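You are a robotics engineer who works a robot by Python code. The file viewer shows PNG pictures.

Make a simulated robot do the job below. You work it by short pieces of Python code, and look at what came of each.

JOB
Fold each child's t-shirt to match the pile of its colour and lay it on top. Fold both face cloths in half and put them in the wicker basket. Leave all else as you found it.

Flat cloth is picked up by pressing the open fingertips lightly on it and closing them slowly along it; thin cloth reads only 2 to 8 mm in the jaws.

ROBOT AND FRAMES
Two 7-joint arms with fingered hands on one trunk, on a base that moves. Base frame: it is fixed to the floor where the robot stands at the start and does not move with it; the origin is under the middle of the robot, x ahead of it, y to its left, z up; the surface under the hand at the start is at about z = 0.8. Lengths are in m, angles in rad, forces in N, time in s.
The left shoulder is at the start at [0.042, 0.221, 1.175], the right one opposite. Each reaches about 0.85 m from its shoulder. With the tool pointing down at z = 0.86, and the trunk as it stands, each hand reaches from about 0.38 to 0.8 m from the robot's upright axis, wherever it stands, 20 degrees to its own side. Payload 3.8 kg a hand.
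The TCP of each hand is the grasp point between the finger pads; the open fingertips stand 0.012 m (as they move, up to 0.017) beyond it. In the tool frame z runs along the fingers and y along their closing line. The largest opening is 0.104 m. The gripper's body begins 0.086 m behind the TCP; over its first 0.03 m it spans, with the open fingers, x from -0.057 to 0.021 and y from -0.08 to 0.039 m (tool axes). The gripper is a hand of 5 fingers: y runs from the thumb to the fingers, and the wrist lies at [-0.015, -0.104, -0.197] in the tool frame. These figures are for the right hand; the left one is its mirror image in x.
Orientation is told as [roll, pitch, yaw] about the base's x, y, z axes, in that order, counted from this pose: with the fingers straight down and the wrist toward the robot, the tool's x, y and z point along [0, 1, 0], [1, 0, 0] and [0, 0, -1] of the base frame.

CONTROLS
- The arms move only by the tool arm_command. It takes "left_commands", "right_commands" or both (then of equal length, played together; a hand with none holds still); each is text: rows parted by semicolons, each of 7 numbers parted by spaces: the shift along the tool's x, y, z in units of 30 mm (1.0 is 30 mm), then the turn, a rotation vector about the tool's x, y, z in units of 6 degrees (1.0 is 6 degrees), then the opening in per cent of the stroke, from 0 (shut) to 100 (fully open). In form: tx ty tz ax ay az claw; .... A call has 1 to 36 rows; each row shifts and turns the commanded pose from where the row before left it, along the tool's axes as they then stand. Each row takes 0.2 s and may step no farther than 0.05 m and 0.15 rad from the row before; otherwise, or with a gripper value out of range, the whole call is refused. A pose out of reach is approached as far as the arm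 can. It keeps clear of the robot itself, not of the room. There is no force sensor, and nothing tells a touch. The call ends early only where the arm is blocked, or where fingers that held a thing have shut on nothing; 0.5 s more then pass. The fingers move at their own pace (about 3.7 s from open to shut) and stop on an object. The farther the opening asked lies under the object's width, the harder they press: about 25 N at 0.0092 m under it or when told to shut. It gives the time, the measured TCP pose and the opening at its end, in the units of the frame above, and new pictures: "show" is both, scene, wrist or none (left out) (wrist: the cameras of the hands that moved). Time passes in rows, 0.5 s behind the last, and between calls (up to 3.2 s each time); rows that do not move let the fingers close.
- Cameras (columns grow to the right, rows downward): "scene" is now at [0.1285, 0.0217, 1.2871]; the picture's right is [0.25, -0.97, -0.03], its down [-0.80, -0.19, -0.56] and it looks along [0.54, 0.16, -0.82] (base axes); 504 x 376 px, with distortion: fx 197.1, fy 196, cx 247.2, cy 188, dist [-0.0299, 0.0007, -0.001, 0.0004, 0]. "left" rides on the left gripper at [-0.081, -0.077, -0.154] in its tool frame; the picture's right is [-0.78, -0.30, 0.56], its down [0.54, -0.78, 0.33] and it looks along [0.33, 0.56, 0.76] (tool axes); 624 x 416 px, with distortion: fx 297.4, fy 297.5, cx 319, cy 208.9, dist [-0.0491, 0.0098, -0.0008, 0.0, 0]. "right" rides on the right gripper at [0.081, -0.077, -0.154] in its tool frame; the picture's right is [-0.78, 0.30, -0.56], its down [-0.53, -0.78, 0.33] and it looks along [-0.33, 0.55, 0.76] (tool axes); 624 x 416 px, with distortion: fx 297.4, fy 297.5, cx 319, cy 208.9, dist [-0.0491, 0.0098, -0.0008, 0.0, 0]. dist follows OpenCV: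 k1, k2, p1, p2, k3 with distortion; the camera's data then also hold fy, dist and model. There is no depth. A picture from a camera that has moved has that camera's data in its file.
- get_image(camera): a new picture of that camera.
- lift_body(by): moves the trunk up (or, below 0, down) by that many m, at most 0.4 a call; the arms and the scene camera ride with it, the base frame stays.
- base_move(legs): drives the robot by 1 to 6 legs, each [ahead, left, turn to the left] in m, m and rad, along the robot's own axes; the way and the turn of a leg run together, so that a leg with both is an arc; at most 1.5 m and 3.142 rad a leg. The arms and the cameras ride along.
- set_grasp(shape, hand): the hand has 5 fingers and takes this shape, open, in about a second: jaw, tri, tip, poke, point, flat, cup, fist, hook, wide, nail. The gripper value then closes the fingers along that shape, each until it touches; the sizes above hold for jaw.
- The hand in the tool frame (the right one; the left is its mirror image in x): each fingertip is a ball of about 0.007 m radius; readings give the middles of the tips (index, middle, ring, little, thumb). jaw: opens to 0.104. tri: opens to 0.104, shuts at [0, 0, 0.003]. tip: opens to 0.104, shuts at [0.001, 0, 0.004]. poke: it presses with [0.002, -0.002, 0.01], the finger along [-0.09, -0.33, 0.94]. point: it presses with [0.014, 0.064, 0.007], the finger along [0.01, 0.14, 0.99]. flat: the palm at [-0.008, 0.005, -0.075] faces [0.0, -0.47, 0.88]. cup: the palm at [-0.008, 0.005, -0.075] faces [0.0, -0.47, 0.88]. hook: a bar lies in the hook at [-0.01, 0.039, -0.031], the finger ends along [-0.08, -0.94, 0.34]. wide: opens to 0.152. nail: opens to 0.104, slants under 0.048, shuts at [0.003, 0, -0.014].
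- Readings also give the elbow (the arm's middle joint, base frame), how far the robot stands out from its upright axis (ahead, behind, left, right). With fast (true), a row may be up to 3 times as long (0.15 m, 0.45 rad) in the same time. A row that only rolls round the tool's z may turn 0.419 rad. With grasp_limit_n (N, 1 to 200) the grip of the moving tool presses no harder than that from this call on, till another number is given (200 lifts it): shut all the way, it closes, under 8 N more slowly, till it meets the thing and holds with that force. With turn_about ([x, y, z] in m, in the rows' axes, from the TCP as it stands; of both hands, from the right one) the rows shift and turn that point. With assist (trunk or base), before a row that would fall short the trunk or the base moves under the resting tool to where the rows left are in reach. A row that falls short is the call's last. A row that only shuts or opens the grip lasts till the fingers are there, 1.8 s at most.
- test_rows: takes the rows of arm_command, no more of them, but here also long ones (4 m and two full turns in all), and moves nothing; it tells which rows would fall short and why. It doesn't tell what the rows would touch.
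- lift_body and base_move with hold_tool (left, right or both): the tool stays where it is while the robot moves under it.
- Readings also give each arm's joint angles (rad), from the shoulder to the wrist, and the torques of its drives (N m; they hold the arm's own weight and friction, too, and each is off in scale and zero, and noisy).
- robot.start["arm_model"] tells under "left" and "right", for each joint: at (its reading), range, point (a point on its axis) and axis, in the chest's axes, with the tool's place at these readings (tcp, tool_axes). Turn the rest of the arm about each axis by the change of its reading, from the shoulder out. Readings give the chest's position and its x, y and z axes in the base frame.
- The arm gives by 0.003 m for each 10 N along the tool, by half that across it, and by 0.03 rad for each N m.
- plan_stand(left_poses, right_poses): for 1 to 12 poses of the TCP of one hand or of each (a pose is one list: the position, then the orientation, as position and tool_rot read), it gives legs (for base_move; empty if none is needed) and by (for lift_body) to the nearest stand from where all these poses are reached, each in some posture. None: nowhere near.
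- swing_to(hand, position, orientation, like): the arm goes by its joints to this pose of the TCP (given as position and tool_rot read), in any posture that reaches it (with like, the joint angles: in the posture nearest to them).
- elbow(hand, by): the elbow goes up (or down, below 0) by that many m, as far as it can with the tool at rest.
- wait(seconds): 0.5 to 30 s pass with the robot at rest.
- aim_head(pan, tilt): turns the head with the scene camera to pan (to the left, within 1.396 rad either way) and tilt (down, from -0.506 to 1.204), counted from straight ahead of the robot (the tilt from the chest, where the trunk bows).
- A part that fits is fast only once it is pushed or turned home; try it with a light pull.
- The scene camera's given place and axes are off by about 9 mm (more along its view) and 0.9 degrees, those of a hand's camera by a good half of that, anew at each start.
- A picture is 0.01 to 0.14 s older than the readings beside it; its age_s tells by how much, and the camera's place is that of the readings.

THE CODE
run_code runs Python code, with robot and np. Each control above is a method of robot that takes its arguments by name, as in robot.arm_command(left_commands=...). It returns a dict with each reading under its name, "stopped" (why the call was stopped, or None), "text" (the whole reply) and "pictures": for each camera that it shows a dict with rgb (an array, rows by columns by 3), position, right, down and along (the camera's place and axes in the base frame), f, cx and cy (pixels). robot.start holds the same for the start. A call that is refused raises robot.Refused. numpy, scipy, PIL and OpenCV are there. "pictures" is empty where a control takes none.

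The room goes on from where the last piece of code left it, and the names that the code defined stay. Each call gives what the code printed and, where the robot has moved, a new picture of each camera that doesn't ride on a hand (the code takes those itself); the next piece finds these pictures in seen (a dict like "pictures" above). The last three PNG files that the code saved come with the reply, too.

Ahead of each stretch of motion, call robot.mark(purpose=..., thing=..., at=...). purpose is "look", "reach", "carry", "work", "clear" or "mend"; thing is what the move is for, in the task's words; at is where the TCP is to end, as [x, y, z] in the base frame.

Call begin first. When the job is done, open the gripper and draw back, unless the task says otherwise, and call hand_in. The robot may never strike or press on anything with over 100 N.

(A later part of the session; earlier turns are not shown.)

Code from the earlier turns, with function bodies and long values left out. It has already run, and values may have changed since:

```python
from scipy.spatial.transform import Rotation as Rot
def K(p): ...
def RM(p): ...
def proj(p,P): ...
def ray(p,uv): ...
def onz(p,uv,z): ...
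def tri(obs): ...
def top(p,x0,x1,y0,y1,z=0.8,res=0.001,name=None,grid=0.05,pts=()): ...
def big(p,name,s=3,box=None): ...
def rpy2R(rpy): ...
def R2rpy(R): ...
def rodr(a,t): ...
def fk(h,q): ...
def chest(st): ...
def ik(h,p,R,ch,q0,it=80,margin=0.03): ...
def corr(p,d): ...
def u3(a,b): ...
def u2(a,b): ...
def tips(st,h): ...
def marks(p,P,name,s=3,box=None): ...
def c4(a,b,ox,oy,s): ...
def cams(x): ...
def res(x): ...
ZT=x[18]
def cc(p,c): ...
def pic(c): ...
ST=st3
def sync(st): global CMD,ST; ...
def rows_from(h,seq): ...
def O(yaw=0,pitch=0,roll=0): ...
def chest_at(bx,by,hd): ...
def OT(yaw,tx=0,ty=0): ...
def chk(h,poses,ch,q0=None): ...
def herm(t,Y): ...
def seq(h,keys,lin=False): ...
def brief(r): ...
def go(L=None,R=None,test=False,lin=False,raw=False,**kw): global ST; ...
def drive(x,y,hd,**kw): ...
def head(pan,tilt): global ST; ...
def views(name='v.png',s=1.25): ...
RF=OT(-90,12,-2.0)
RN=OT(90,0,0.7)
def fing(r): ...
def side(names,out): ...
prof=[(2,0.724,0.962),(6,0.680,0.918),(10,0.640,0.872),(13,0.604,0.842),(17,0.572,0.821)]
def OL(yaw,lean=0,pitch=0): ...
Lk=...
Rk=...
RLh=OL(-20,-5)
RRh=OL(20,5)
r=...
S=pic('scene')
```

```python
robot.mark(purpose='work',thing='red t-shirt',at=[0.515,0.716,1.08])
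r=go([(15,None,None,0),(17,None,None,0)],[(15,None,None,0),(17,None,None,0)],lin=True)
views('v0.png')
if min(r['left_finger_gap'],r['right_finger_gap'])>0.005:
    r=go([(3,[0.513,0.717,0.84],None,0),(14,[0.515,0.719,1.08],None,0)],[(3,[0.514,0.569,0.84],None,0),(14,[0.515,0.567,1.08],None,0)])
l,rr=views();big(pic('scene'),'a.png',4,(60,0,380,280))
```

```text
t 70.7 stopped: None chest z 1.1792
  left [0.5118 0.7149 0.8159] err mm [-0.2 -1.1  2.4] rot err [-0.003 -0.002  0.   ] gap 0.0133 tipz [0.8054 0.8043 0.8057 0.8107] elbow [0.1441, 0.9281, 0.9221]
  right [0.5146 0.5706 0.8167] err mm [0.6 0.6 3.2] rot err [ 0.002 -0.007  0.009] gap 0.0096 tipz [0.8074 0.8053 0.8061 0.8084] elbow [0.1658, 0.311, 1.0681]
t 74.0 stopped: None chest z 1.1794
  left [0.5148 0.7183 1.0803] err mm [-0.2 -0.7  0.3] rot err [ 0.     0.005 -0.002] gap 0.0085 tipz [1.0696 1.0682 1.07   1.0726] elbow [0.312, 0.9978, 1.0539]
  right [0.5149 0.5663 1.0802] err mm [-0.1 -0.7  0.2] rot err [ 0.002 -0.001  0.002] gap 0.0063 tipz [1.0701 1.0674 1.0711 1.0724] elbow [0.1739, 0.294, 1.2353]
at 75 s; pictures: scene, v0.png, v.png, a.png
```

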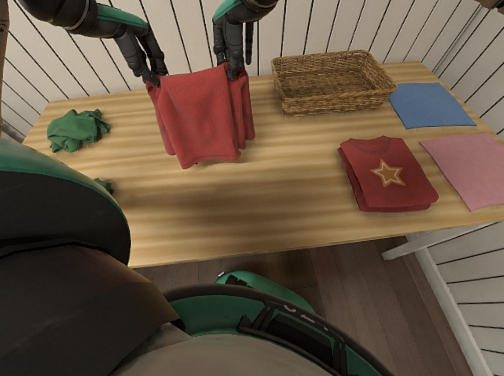

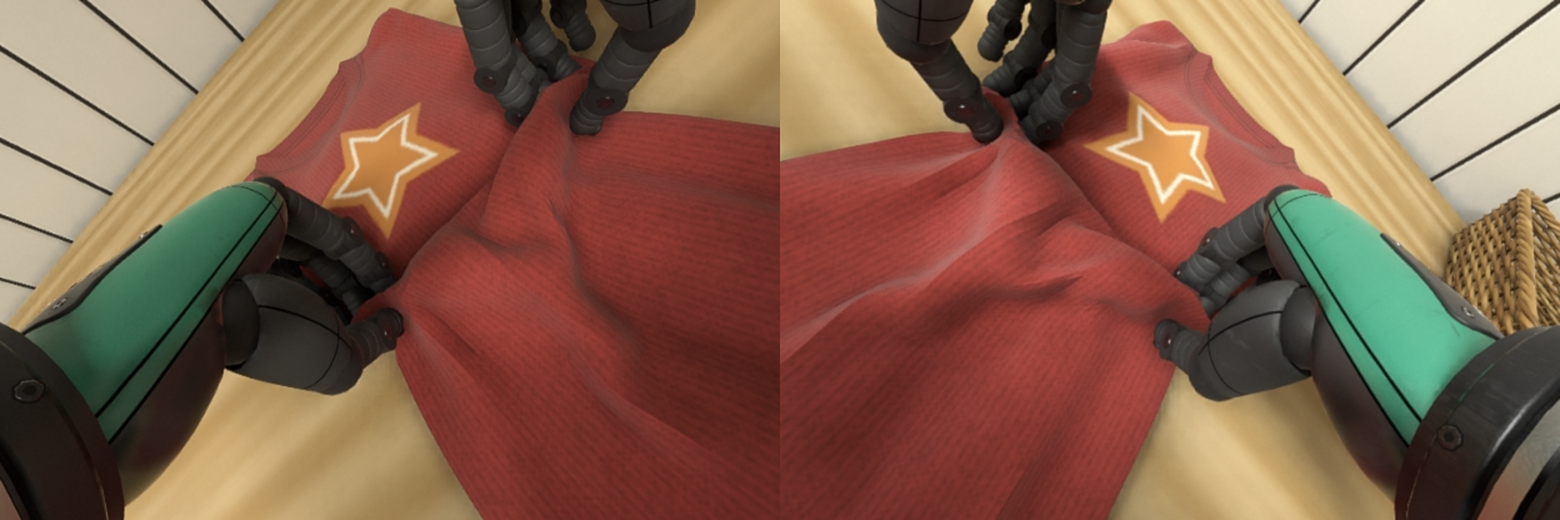

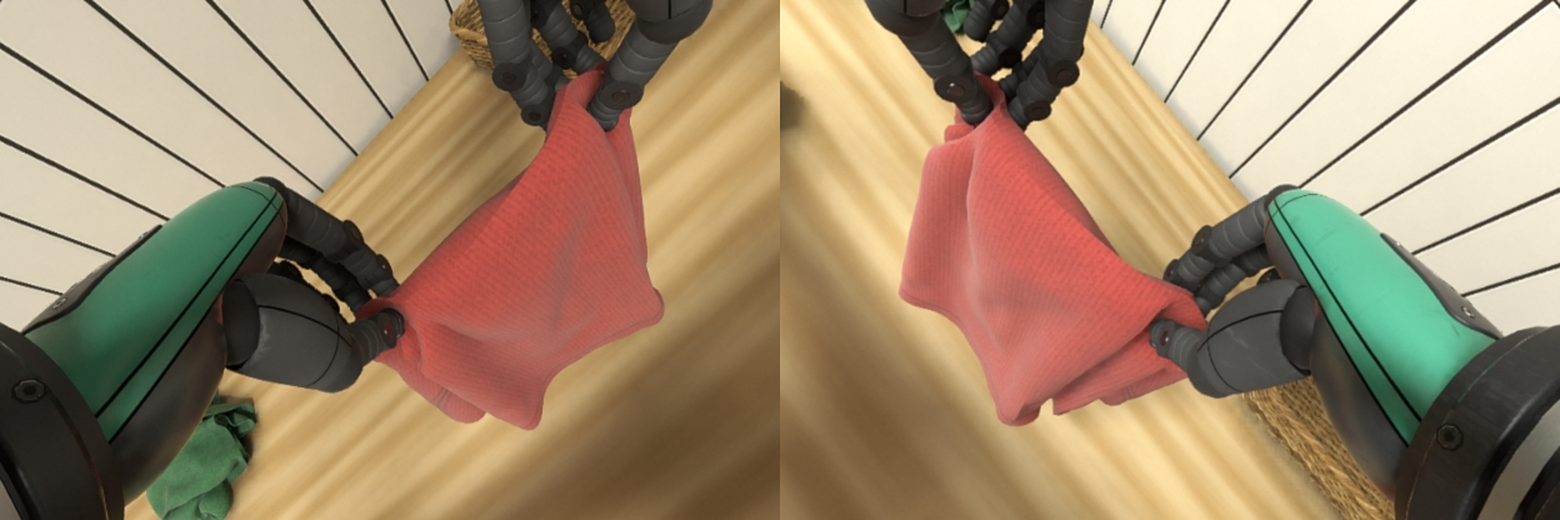

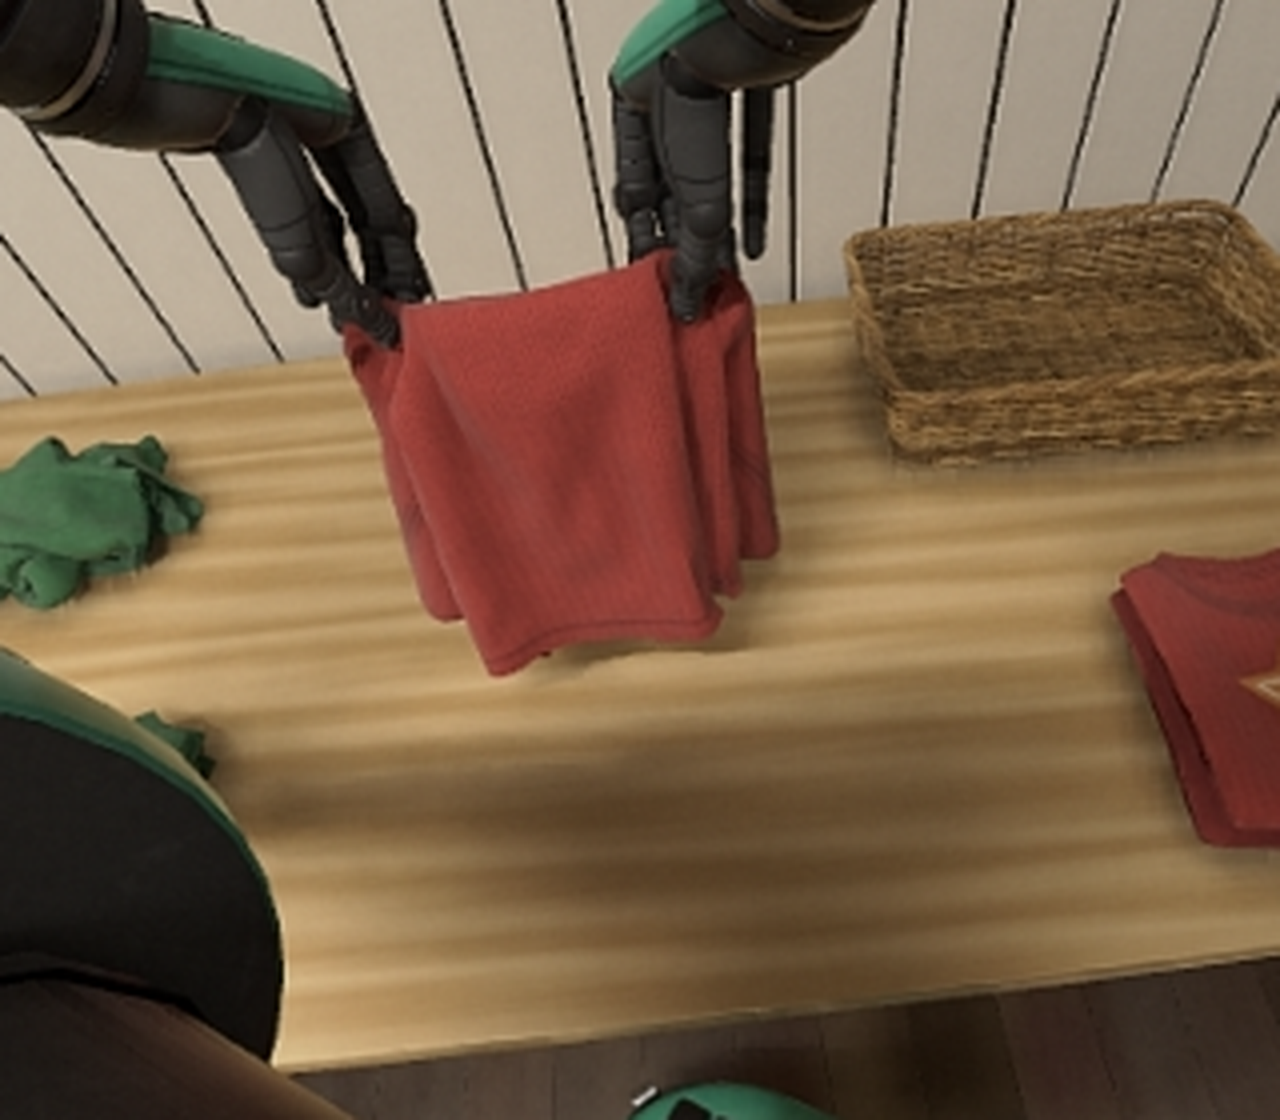

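```python
S=pic('scene')
print(tri([(S,(183.7,168.5)),(l,(424,342)),(rr,(185.6,340))]))
def pair(xc,yc,z,ang,half,RL,RR):
    Rz=Rot.from_euler('z',ang,degrees=True).as_matrix();c=np.array([xc,yc,z]);d=Rz@np.array([0,half,0])
    return (c+d,Rz@RL),(c-d,Rz@RR)
def pkeys(lst,half,RL,RR,g=0):
    L=[];R=[]
    for n,xc,yc,z,ang,pit in lst:
        Ry=Rot.from_euler('y',-pit,degrees=True).as_matrix()
        a,b=pair(xc,yc,z,ang,half,Ry@RL,Ry@RR);L.append((n,a[0],a[1],g));R.append((n,b[0],b[1],g))
    return L,R
carry=[(8,0.525,0.40,1.10,-2,8),(17,0.565,0.172,1.095,-3.5,15)]
lay=[(20,0.555,0.172,1.062,-3.5,15),(23,0.515,0.174,1.035,-3.5,15),(28,0.43,0.178,0.965,-3.5,15),(33,0.345,0.183,0.893,-3.5,15),(36,0.297,0.185,0.868,-3.5,15)]
print(go(*pkeys(carry+lay,0.076,RLh,RRh),test=True))
```

```text
(array([0.4289, 0.6647, 0.9699]), [23.726093055315257, 73.67466646375145, 115.15099683248074])
right hand would fall short: row 15, 16 (row 15: the arm is stretched; short by 0.01 m and 0.0 rad; another posture of the arm reaches the last pose; with assist the robot looks for a place from which the rows are in reach)
left fingertips at the last pose, as now bent (base frame): [[0.313, 0.249, 0.868], [0.319, 0.265, 0.868], [0.32, 0.283, 0.869], [0.325, 0.296, 0.882], [0.299, 0.259, 0.868]]
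right fingertips at the last pose, as now bent (base frame): [[0.302, 0.119, 0.866], [0.307, 0.101, 0.866], [0.307, 0.083, 0.869], [0.309, 0.068, 0.881], [0.287, 0.108, 0.865]]
False
at 75 s; pictures: scene
```

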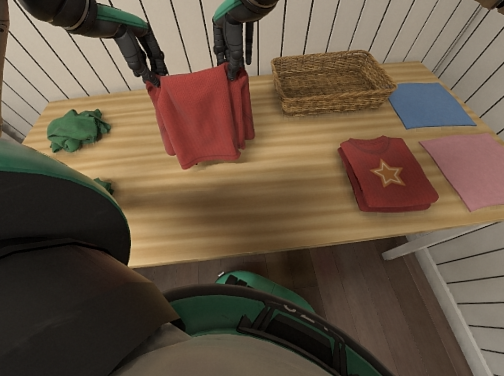

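```python
print(tri([(S,(183.7,168.5)),(l,(424,342))]),tri([(S,(183.7,168.5)),(rr,(100,238))]),tri([(S,(238,158)),(l,(527,252))]),tri([(S,(238,158)),(rr,(185.6,340))]))
carry=[(8,0.525,0.40,1.10,-2,14),(17,0.56,0.172,1.095,-3.5,28)]
lay=[(20,0.552,0.172,1.062,-3.5,28),(23,0.512,0.174,1.035,-3.5,27),(28,0.43,0.178,0.965,-3.5,24),(33,0.345,0.183,0.893,-3.5,21),(36,0.297,0.185,0.868,-3.5,20)]
print(go(*pkeys(carry+lay,0.076,RLh,RRh),test=True))
```

```text
(array([0.4638, 0.7297, 0.867 ]), [0.08182711176665929, 0.19902228699525967]) (array([0.4591, 0.722 , 0.8713]), [2.339242234095603, 5.953773586298613]) (array([0.4526, 0.5834, 0.8881]), [1.8288709475370166, 4.777134645336747]) (array([0.45  , 0.5766, 0.8948]), [0.9304939275053752, 2.3928216488318426])
in reach
True
at 75 s; pictures: scene
```

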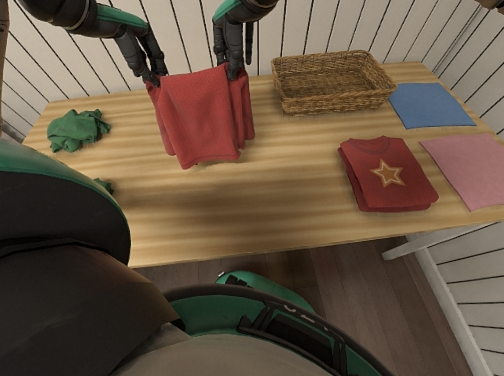

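```python
robot.mark(purpose='carry',thing='red t-shirt',at=[0.297,0.26,0.868])
carry=[(8,0.525,0.40,1.10,-2,14),(16,0.56,0.18,1.09,-3.5,28),(19,0.562,0.172,1.06,-3.5,28)]
r=go(*pkeys(carry,0.076,RLh,RRh))
l,rr=views();S=pic('scene');big(S,'a.png',5,(270,0,504,240))
```

```text
t 79.9 stopped: None chest z 1.1792
  left [0.5674 0.2472 1.0594] err mm [ 0.8 -0.7 -0.6] rot err [0.003 0.004 0.006] gap 0.0081 tipz [1.0536 1.0552 1.0572 1.0521] elbow [0.4031, 0.6392, 1.103]
  right [0.5579 0.0952 1.0586] err mm [ 0.5 -0.9 -1.4] rot err [ 0.001 -0.002  0.   ] gap 0.0044 tipz [1.0519 1.0531 1.0561 1.0483] elbow [0.0892, 0.1791, 1.15]
at 81 s; pictures: scene, v.png, a.png
```

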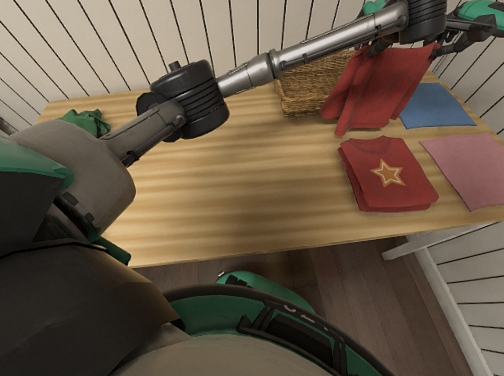

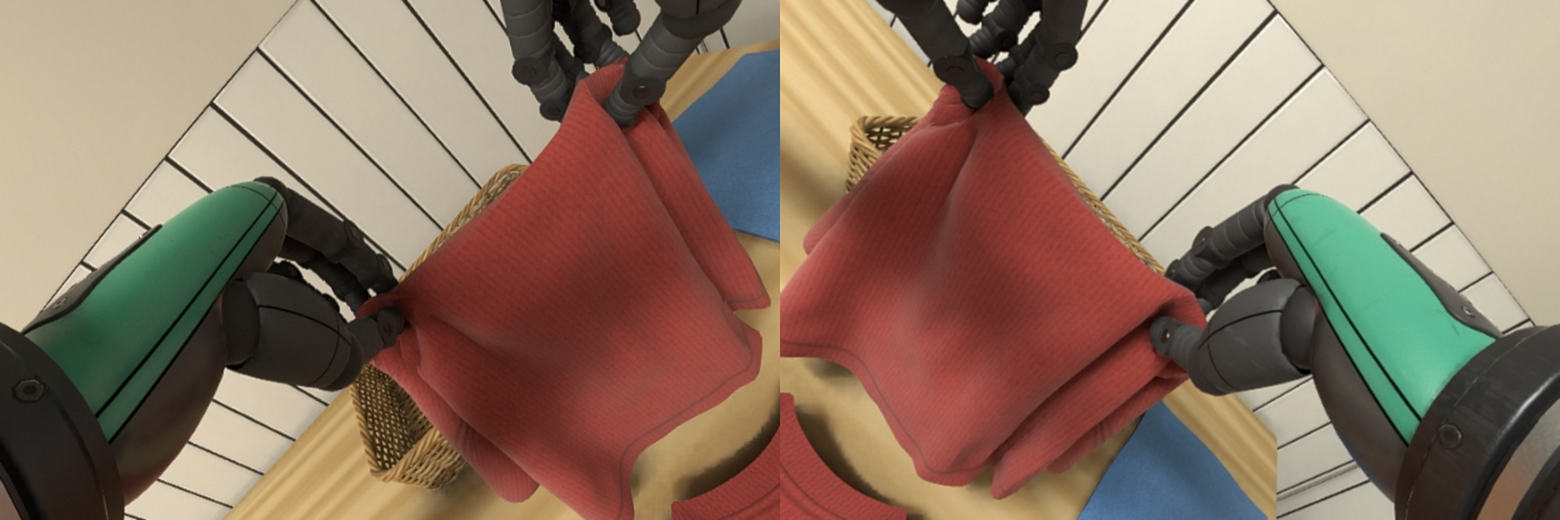

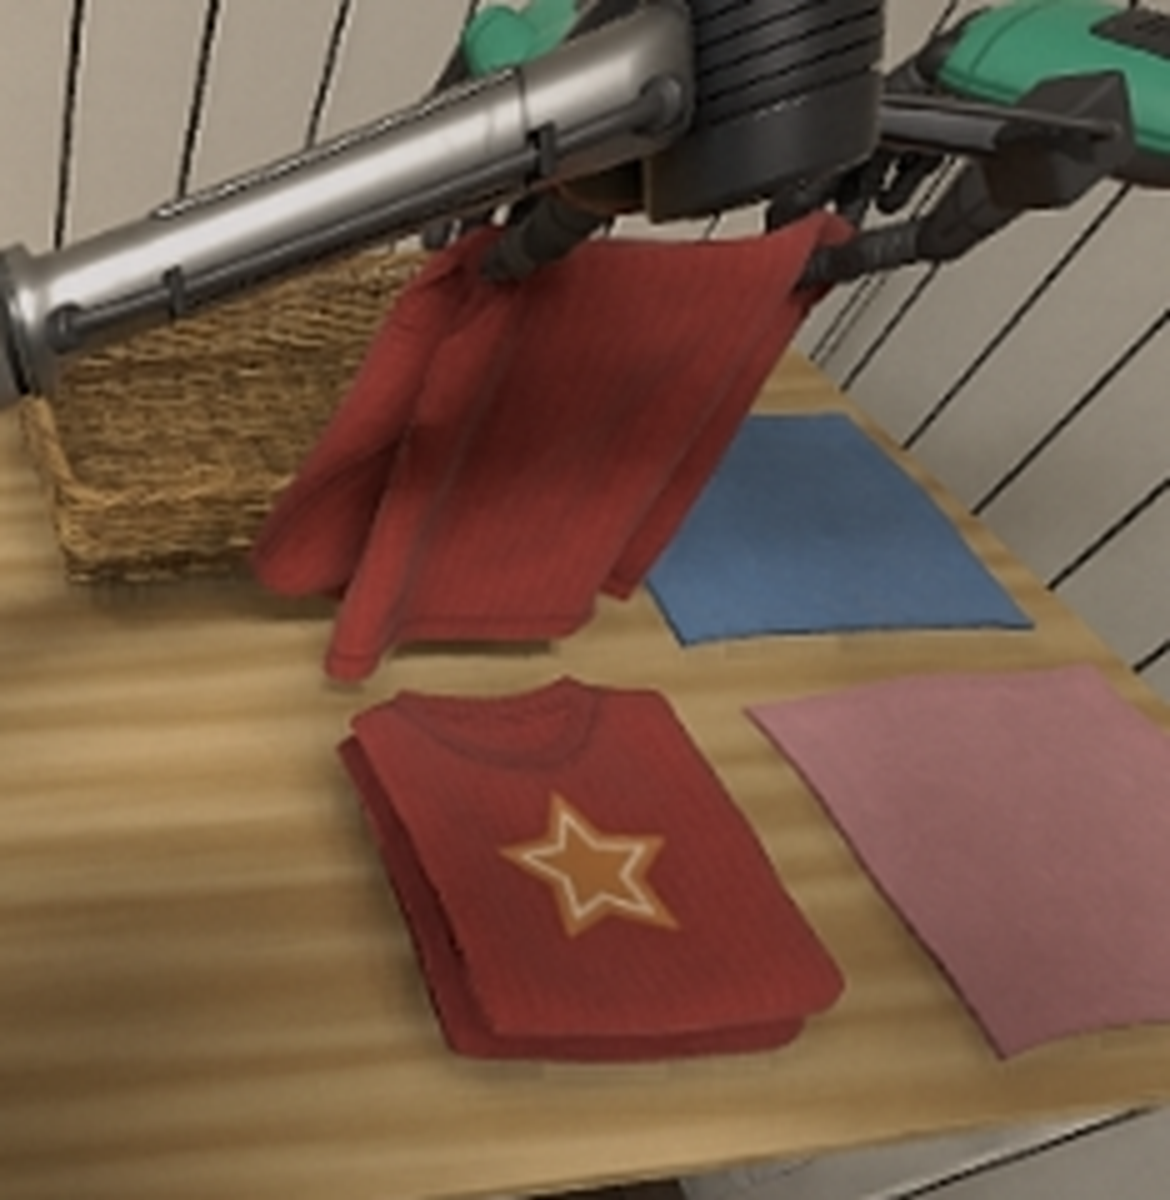

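```python
lay=[(3,0.553,0.172,1.027,-3.5,28),(7,0.505,0.174,1.005,-3.5,27),(12,0.425,0.178,0.948,-3.5,24),(17,0.348,0.183,0.890,-3.5,21),(21,0.300,0.185,0.868,-3.5,20)]
r=go(*pkeys(lay,0.076,RLh,RRh))
l,rr=views();S=pic('scene');big(S,'a.png',5,(270,60,504,260))
```

```text
t 85.4 stopped: None chest z 1.1794
  left [0.3052 0.2593 0.8678] err mm [ 0.6 -1.6 -0.2] rot err [-0.001 -0.005  0.   ] gap 0.0081 tipz [0.8604 0.8612 0.8634 0.8607] elbow [0.325, 0.6181, 0.999]
  right [0.2962 0.1092 0.8677] err mm [ 0.8  0.1 -0.3] rot err [ 0.004 -0.007  0.003] gap 0.0041 tipz [0.8596 0.8597 0.8632 0.858 ] elbow [-0.1619, 0.1361, 1.1091]
at 86 s; pictures: scene, v.png, a.png
```

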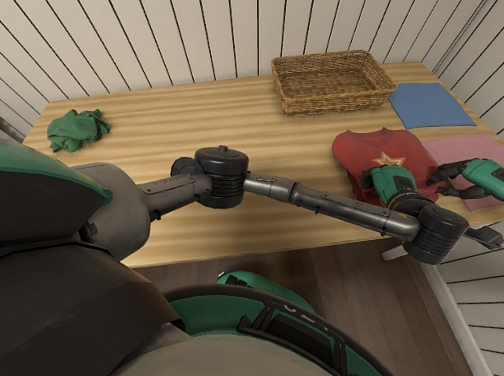

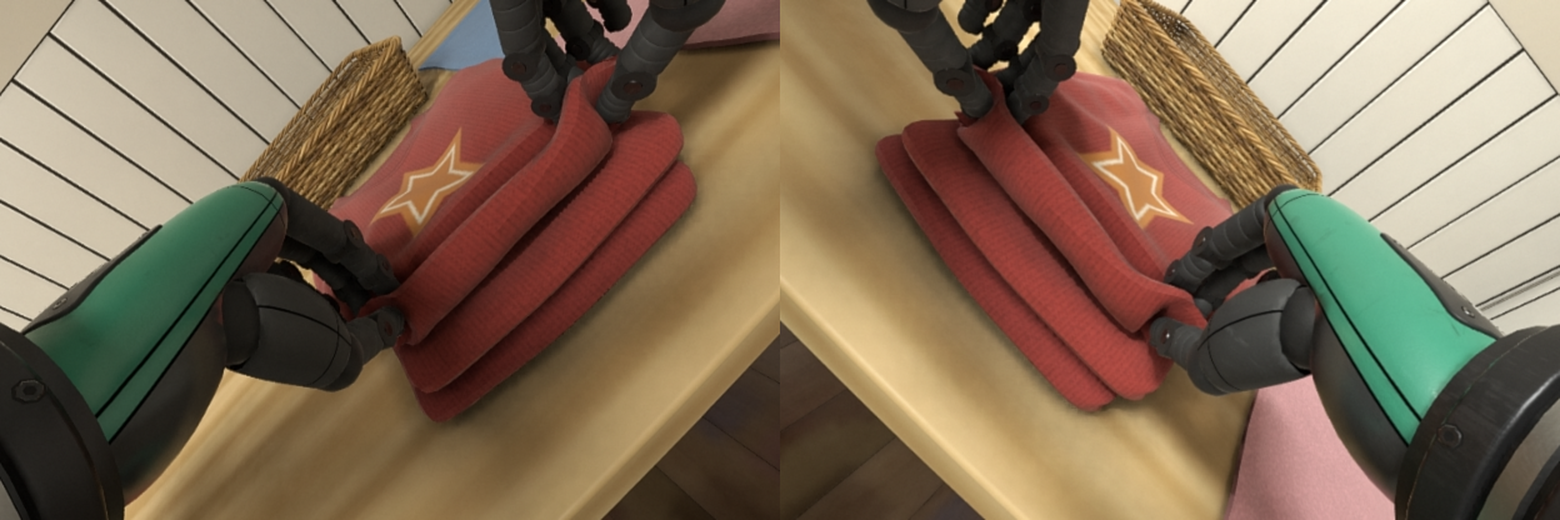

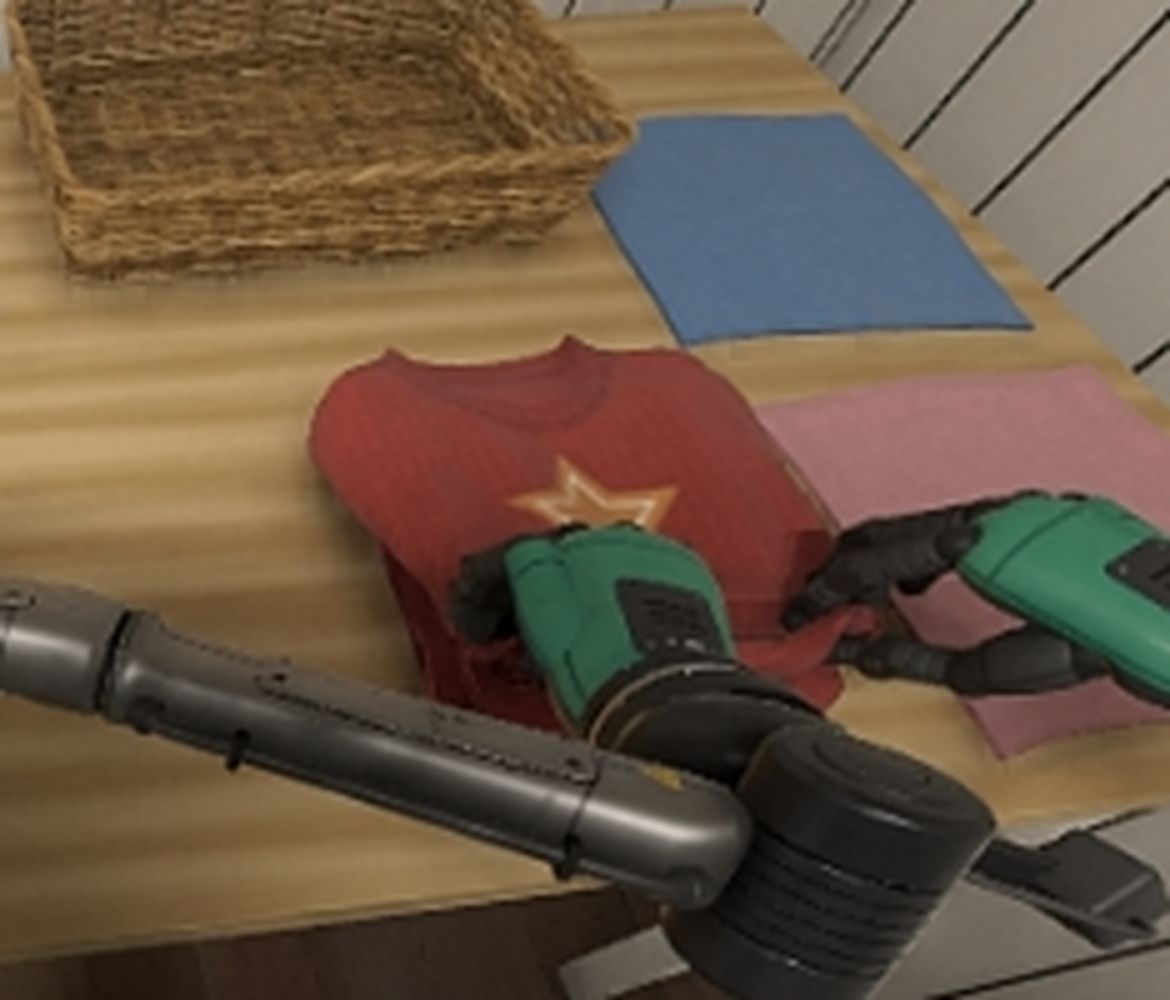

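```python
REDP=[(0.497,0.270),(0.515,0.224),(0.508,0.120),(0.487,0.072),(0.275,0.092),(0.262,0.11),(0.285,0.277)]
for z in (0.84,0.855,0.87):print(z,onz(S,[(348,129.6),(384,127.2),(331.5,147),(410,130.5)],z)[:,:2].round(3).tolist())
print(tri([(S,(270+565/5,60+456/5)),(l,(461/1.25,128/1.25))]),tri([(S,(270+678/5,60+485/5)),(l,(461/1.25,128/1.25))]))
top(S,0.2,0.6,0.0,0.4,z=0.86,name='a.png',res=0.0005,pts=REDP)
```

```text
0.84 [[0.546, 0.222], [0.536, 0.106], [0.486, 0.298], [0.507, 0.034]]
0.855 [[0.532, 0.233], [0.522, 0.122], [0.474, 0.308], [0.495, 0.052]]
0.87 [[0.518, 0.245], [0.508, 0.138], [0.462, 0.317], [0.482, 0.071]]
(array([0.47  , 0.1124, 0.8151]), [6.135661377045266, 14.330469663168591]) (array([0.3963, 0.1312, 0.8635]), [0.3348646676903371, 0.8816812448066422])
at 86 s; pictures: a.png
```

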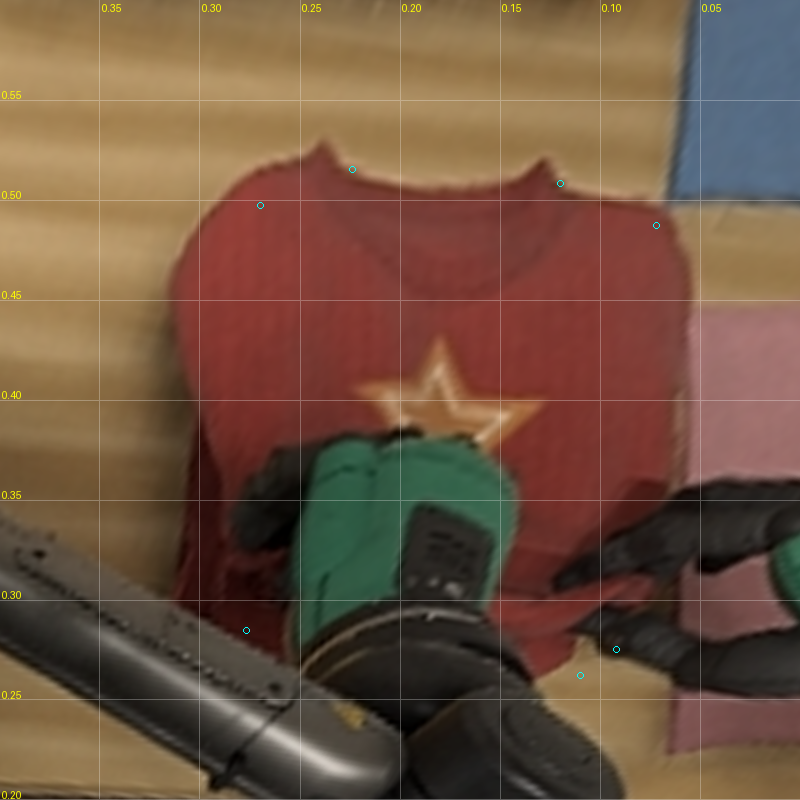

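```python
robot.mark(purpose='clear',thing='red t-shirt',at=[0.36,0.40,0.97])
Lk,Rk=pkeys([(2,0.292,0.183,0.868,-3.5,20)],0.076,RLh,RRh)
for K_,dy in ((Lk,1),(Rk,-1)):
    p,R_=K_[0][1],K_[0][2]
    K_+=[(10,p+[-0.014,0,0.002],R_,48),(14,p+[-0.022,0.004*dy,0.05],R_,55)]
Lk+=[(22,[0.37,0.40,0.96],OL(-35,0),58)];Rk+=[(22,[0.34,0.0,0.96],OL(20,0),58)]
r=go(Lk,Rk)
l,rr=views();S=pic('scene');big(S,'b.png',5,(270,60,504,260));top(S,0.2,0.6,0.0,0.4,z=0.86,name='a.png',res=0.0005,pts=REDP)
```

```text
t 90.5 stopped: None chest z 1.1789
  left [0.3703 0.3986 0.9601] err mm [ 0.3 -1.4  0.1] rot err [-0.003 -0.001  0.004] gap 0.0596 tipz [0.9494 0.9492 0.9535 0.9505] elbow [0.4201, 0.7549, 1.047]
  right [ 0.3409 -0.0006  0.958 ] err mm [ 0.9 -0.6 -2. ] rot err [ 0.004 -0.001  0.002] gap 0.0588 tipz [0.947  0.9473 0.9517 0.9479] elbow [-0.028, 0.1277, 1.1322]
at 91 s; pictures: scene, v.png, b.png, a.png
```

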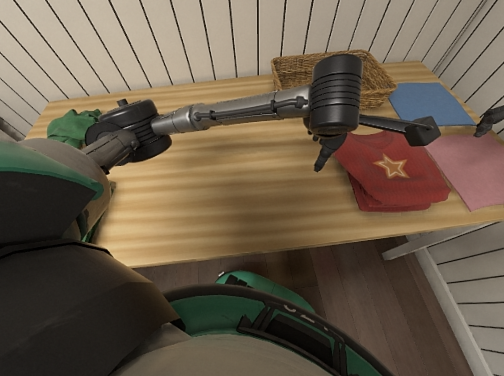

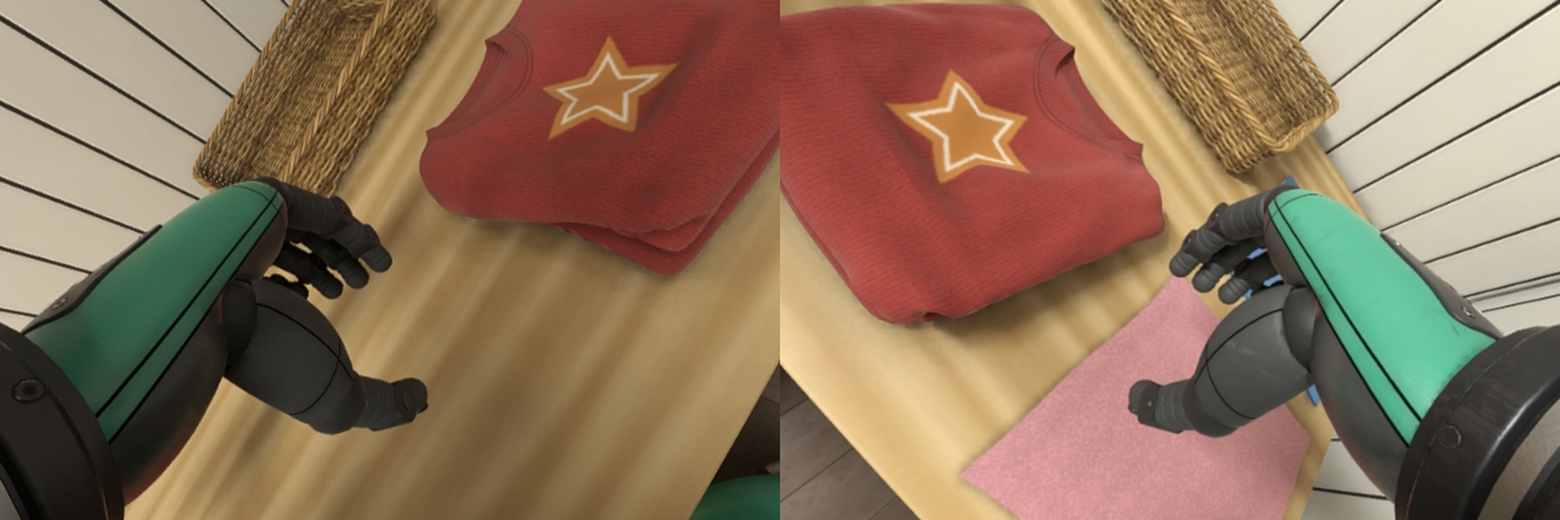

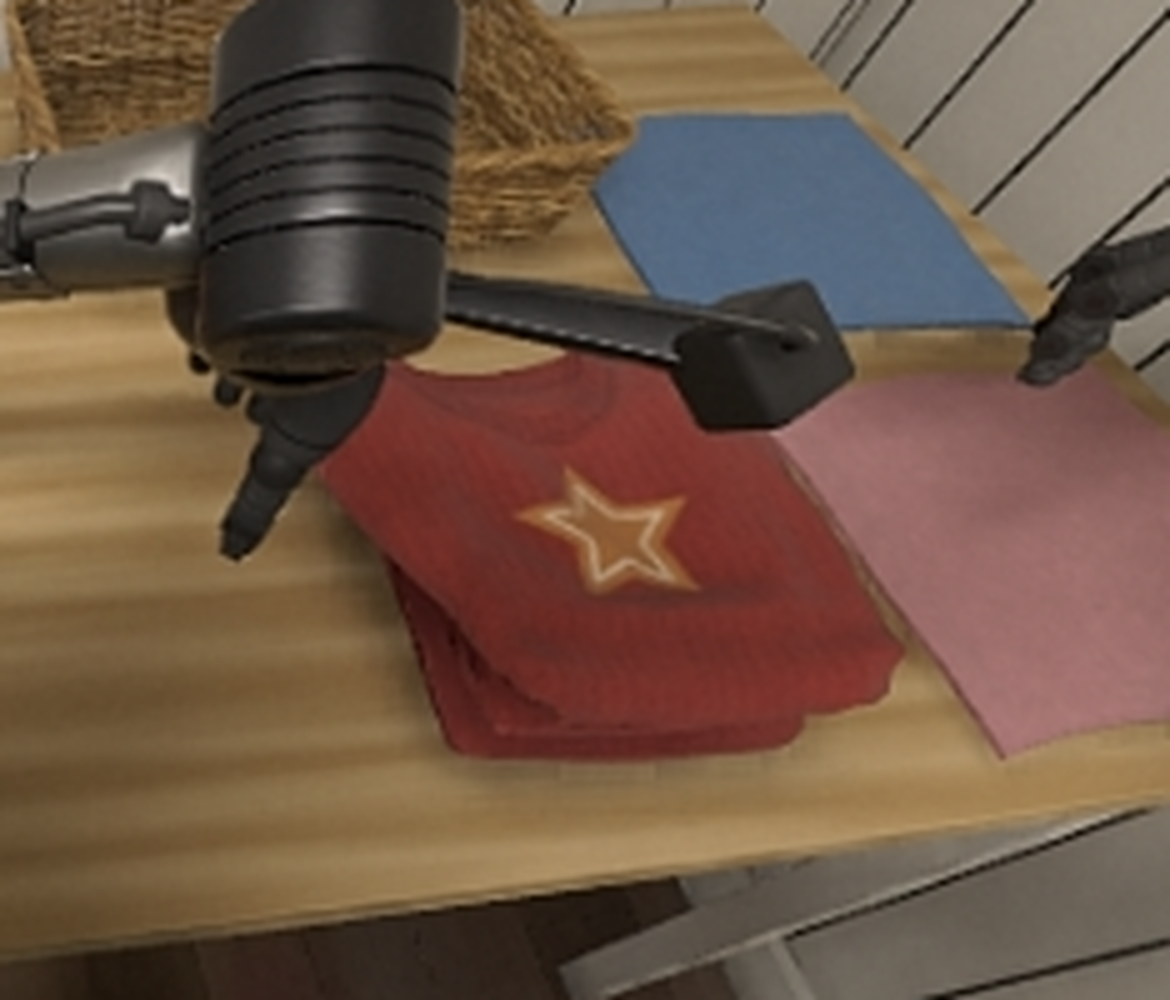

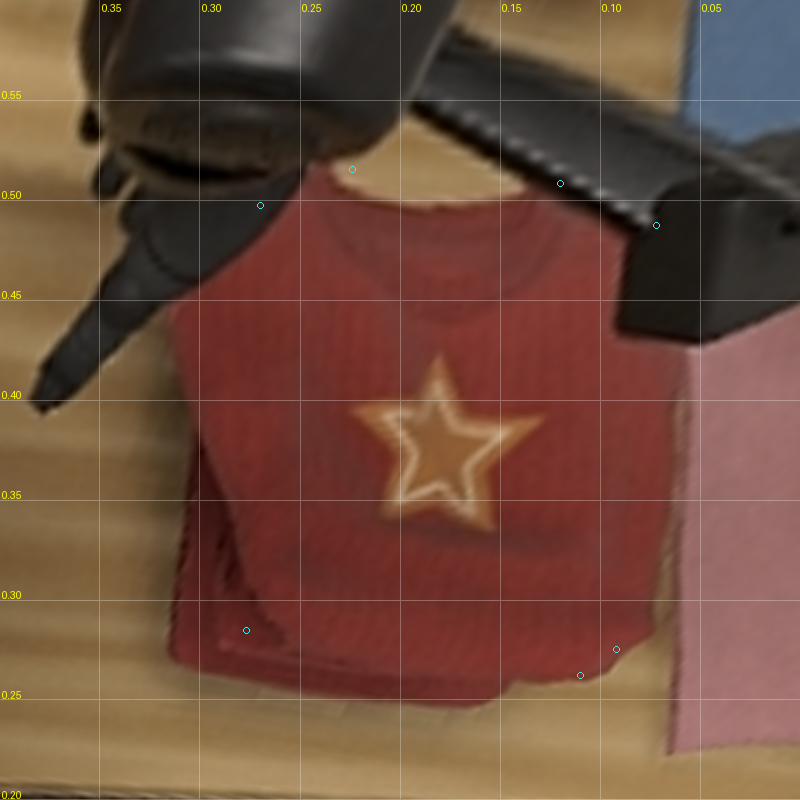

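```python
def v2(a,b): return (a/1.25,b/1.25)
def v2r(a,b): return ((a-780)/1.25,b/1.25)
print('collar L',tri([(l,v2(427,131)),(rr,v2r(1075,47))]))
print('collar R',tri([(l,v2(486,42)),(rr,v2r(1143,144))]))
print('star top',tri([(l,v2(542,89)),(rr,v2r(1028,118))]))
print('star bl',tri([(l,v2(636,132)),(rr,v2r(886,104))]))
top(l,0.22,0.57,0.0,0.36,z=0.85,name='a.png',res=0.0006,pts=REDP);top(rr,0.22,0.57,0.0,0.36,z=0.85,name='b.png',res=0.0006,pts=REDP);top(S,0.22,0.57,0.0,0.36,z=0.85,name='c.png',res=0.0006,pts=REDP)
side(['a.png','b.png','c.png'],'a.png');big(l,'b.png',4,(320,0,624,240));big(rr,'c.png',4,(0,0,330,280))
```

```text
collar L (array([0.5262, 0.2299, 0.8517]), [1.6088822750946281, 1.658656409572377])
collar R (array([0.5203, 0.115 , 0.8464]), [2.123287580620925, 2.1915560174975166])
star top (array([0.4247, 0.1768, 0.856 ]), [1.761837026358731, 1.8275467098617284])
star bl (array([0.3364, 0.2139, 0.8664]), [2.986546824904728, 3.1431790944904403])
at 91 s; pictures: a.png, b.png, c.png
```

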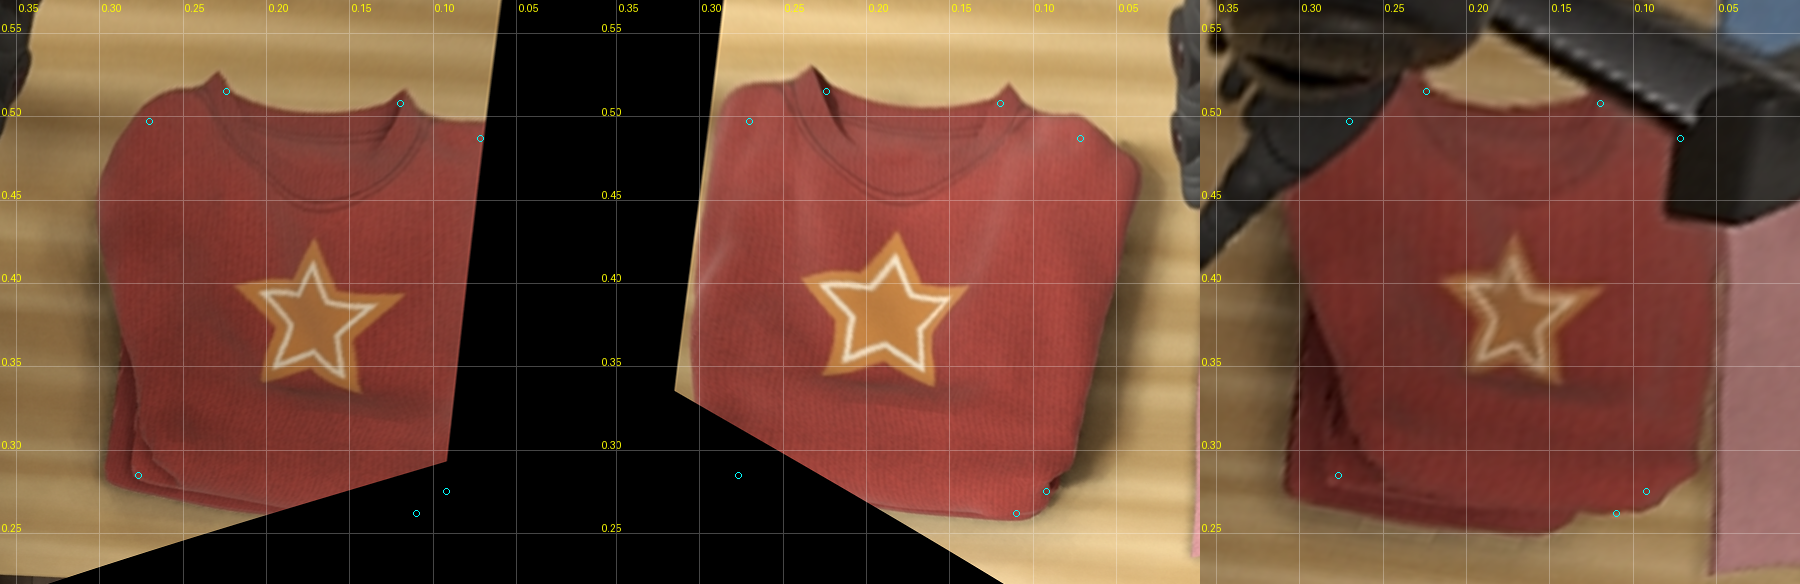

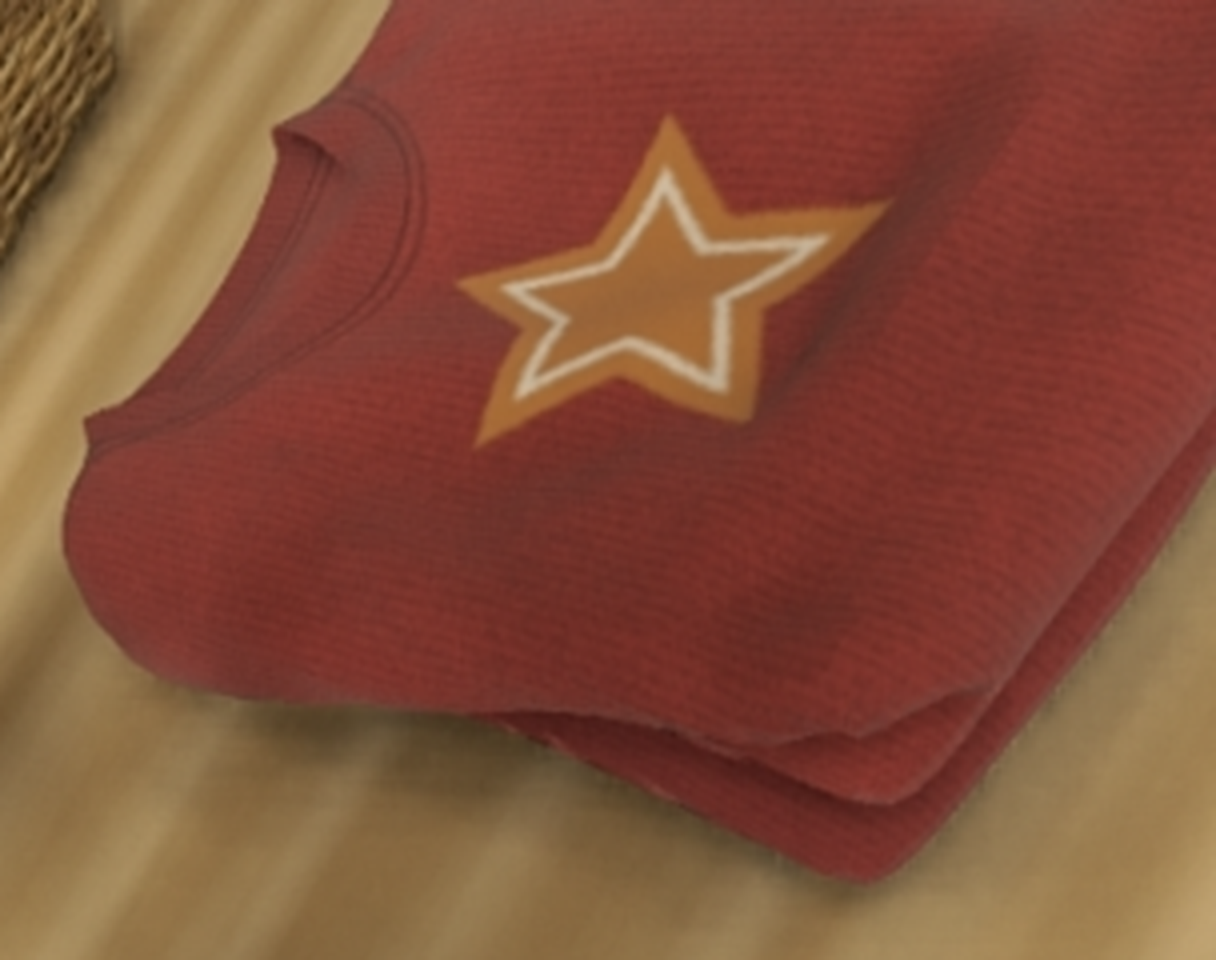

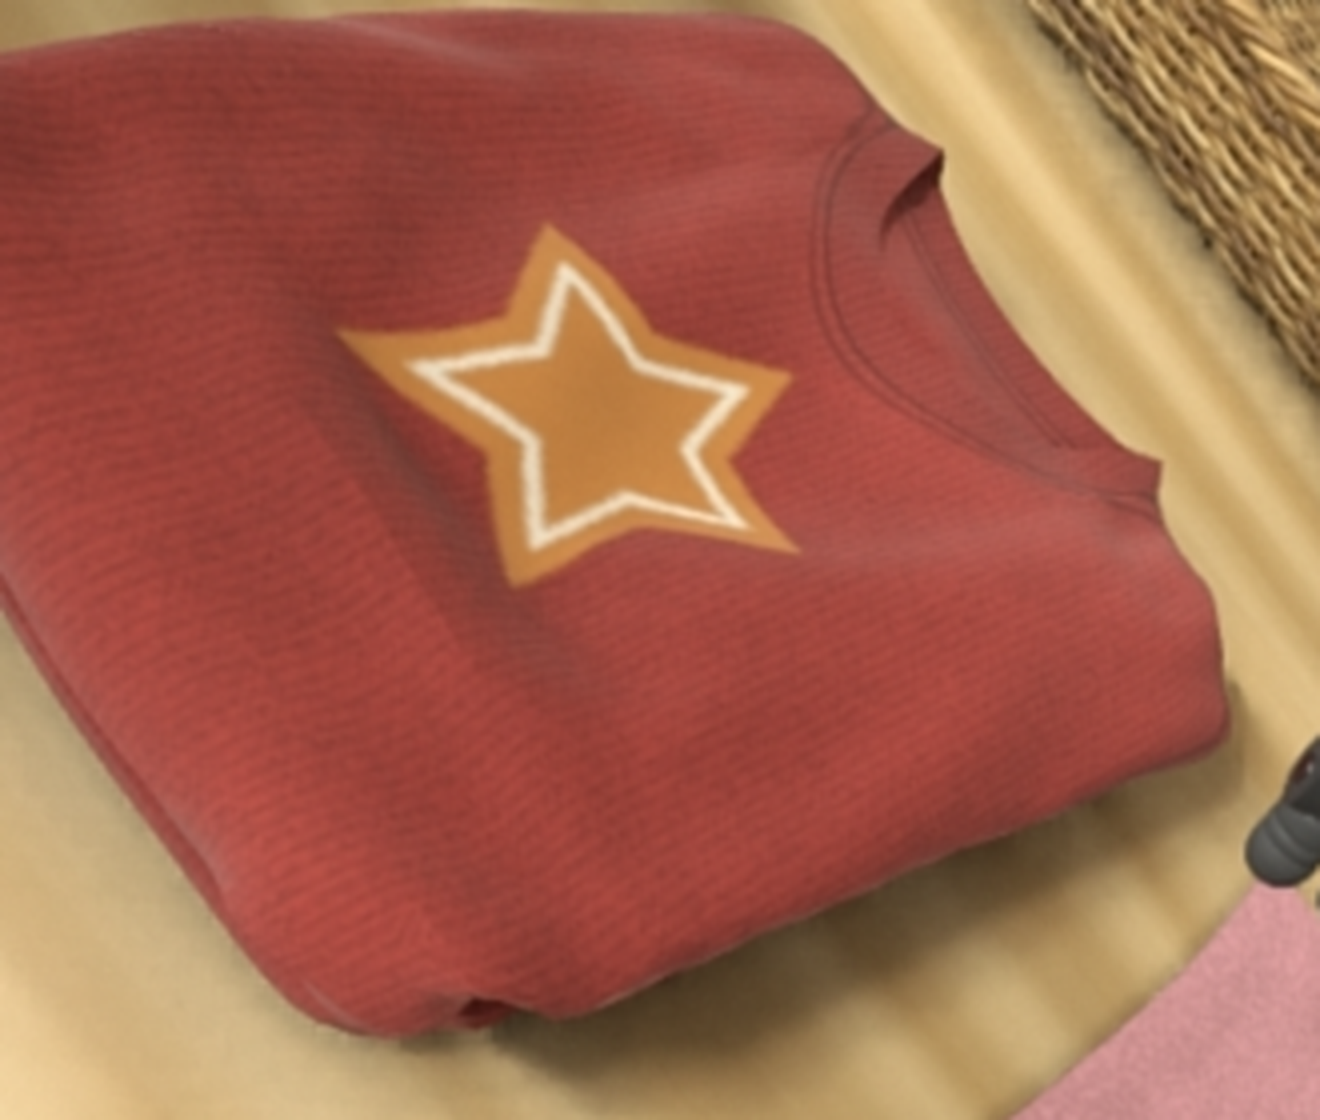

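```python
robot.mark(purpose='reach',thing='green t-shirt',at=[0.62,1.12,0.98])
r=drive(0.0,0.76,0)
S5=head(0.15,0.85)
brief(ST)
big(S5,'a.png')
Lk=[(14,[0.62,1.17,0.985],OL(0,0,-20),60)]
print(OL(0,0,-20)[:,2])
print(go(Lk,None,test=True))
```

```text
base [0.0022, 0.7582, -0.006] None
t 94.3 stopped: None chest z 1.1787
  left [0.4298 0.7738 0.9596] err mm [-0.1  0.1  0.1] rot err [0. 0. 0.] gap 0.0599 tipz [0.9489 0.9487 0.953  0.95  ] elbow [0.2769, 1.0989, 1.0469]
  right [0.6227 0.4231 0.9579] err mm [-0.1  0.   0.2] rot err [0. 0. 0.] gap 0.0592 tipz [0.9469 0.9472 0.9516 0.9478] elbow [0.243, 0.3302, 1.1319]
[ 0.342   0.     -0.9397]
in reach
True
at 94 s; pictures: scene, a.png
```

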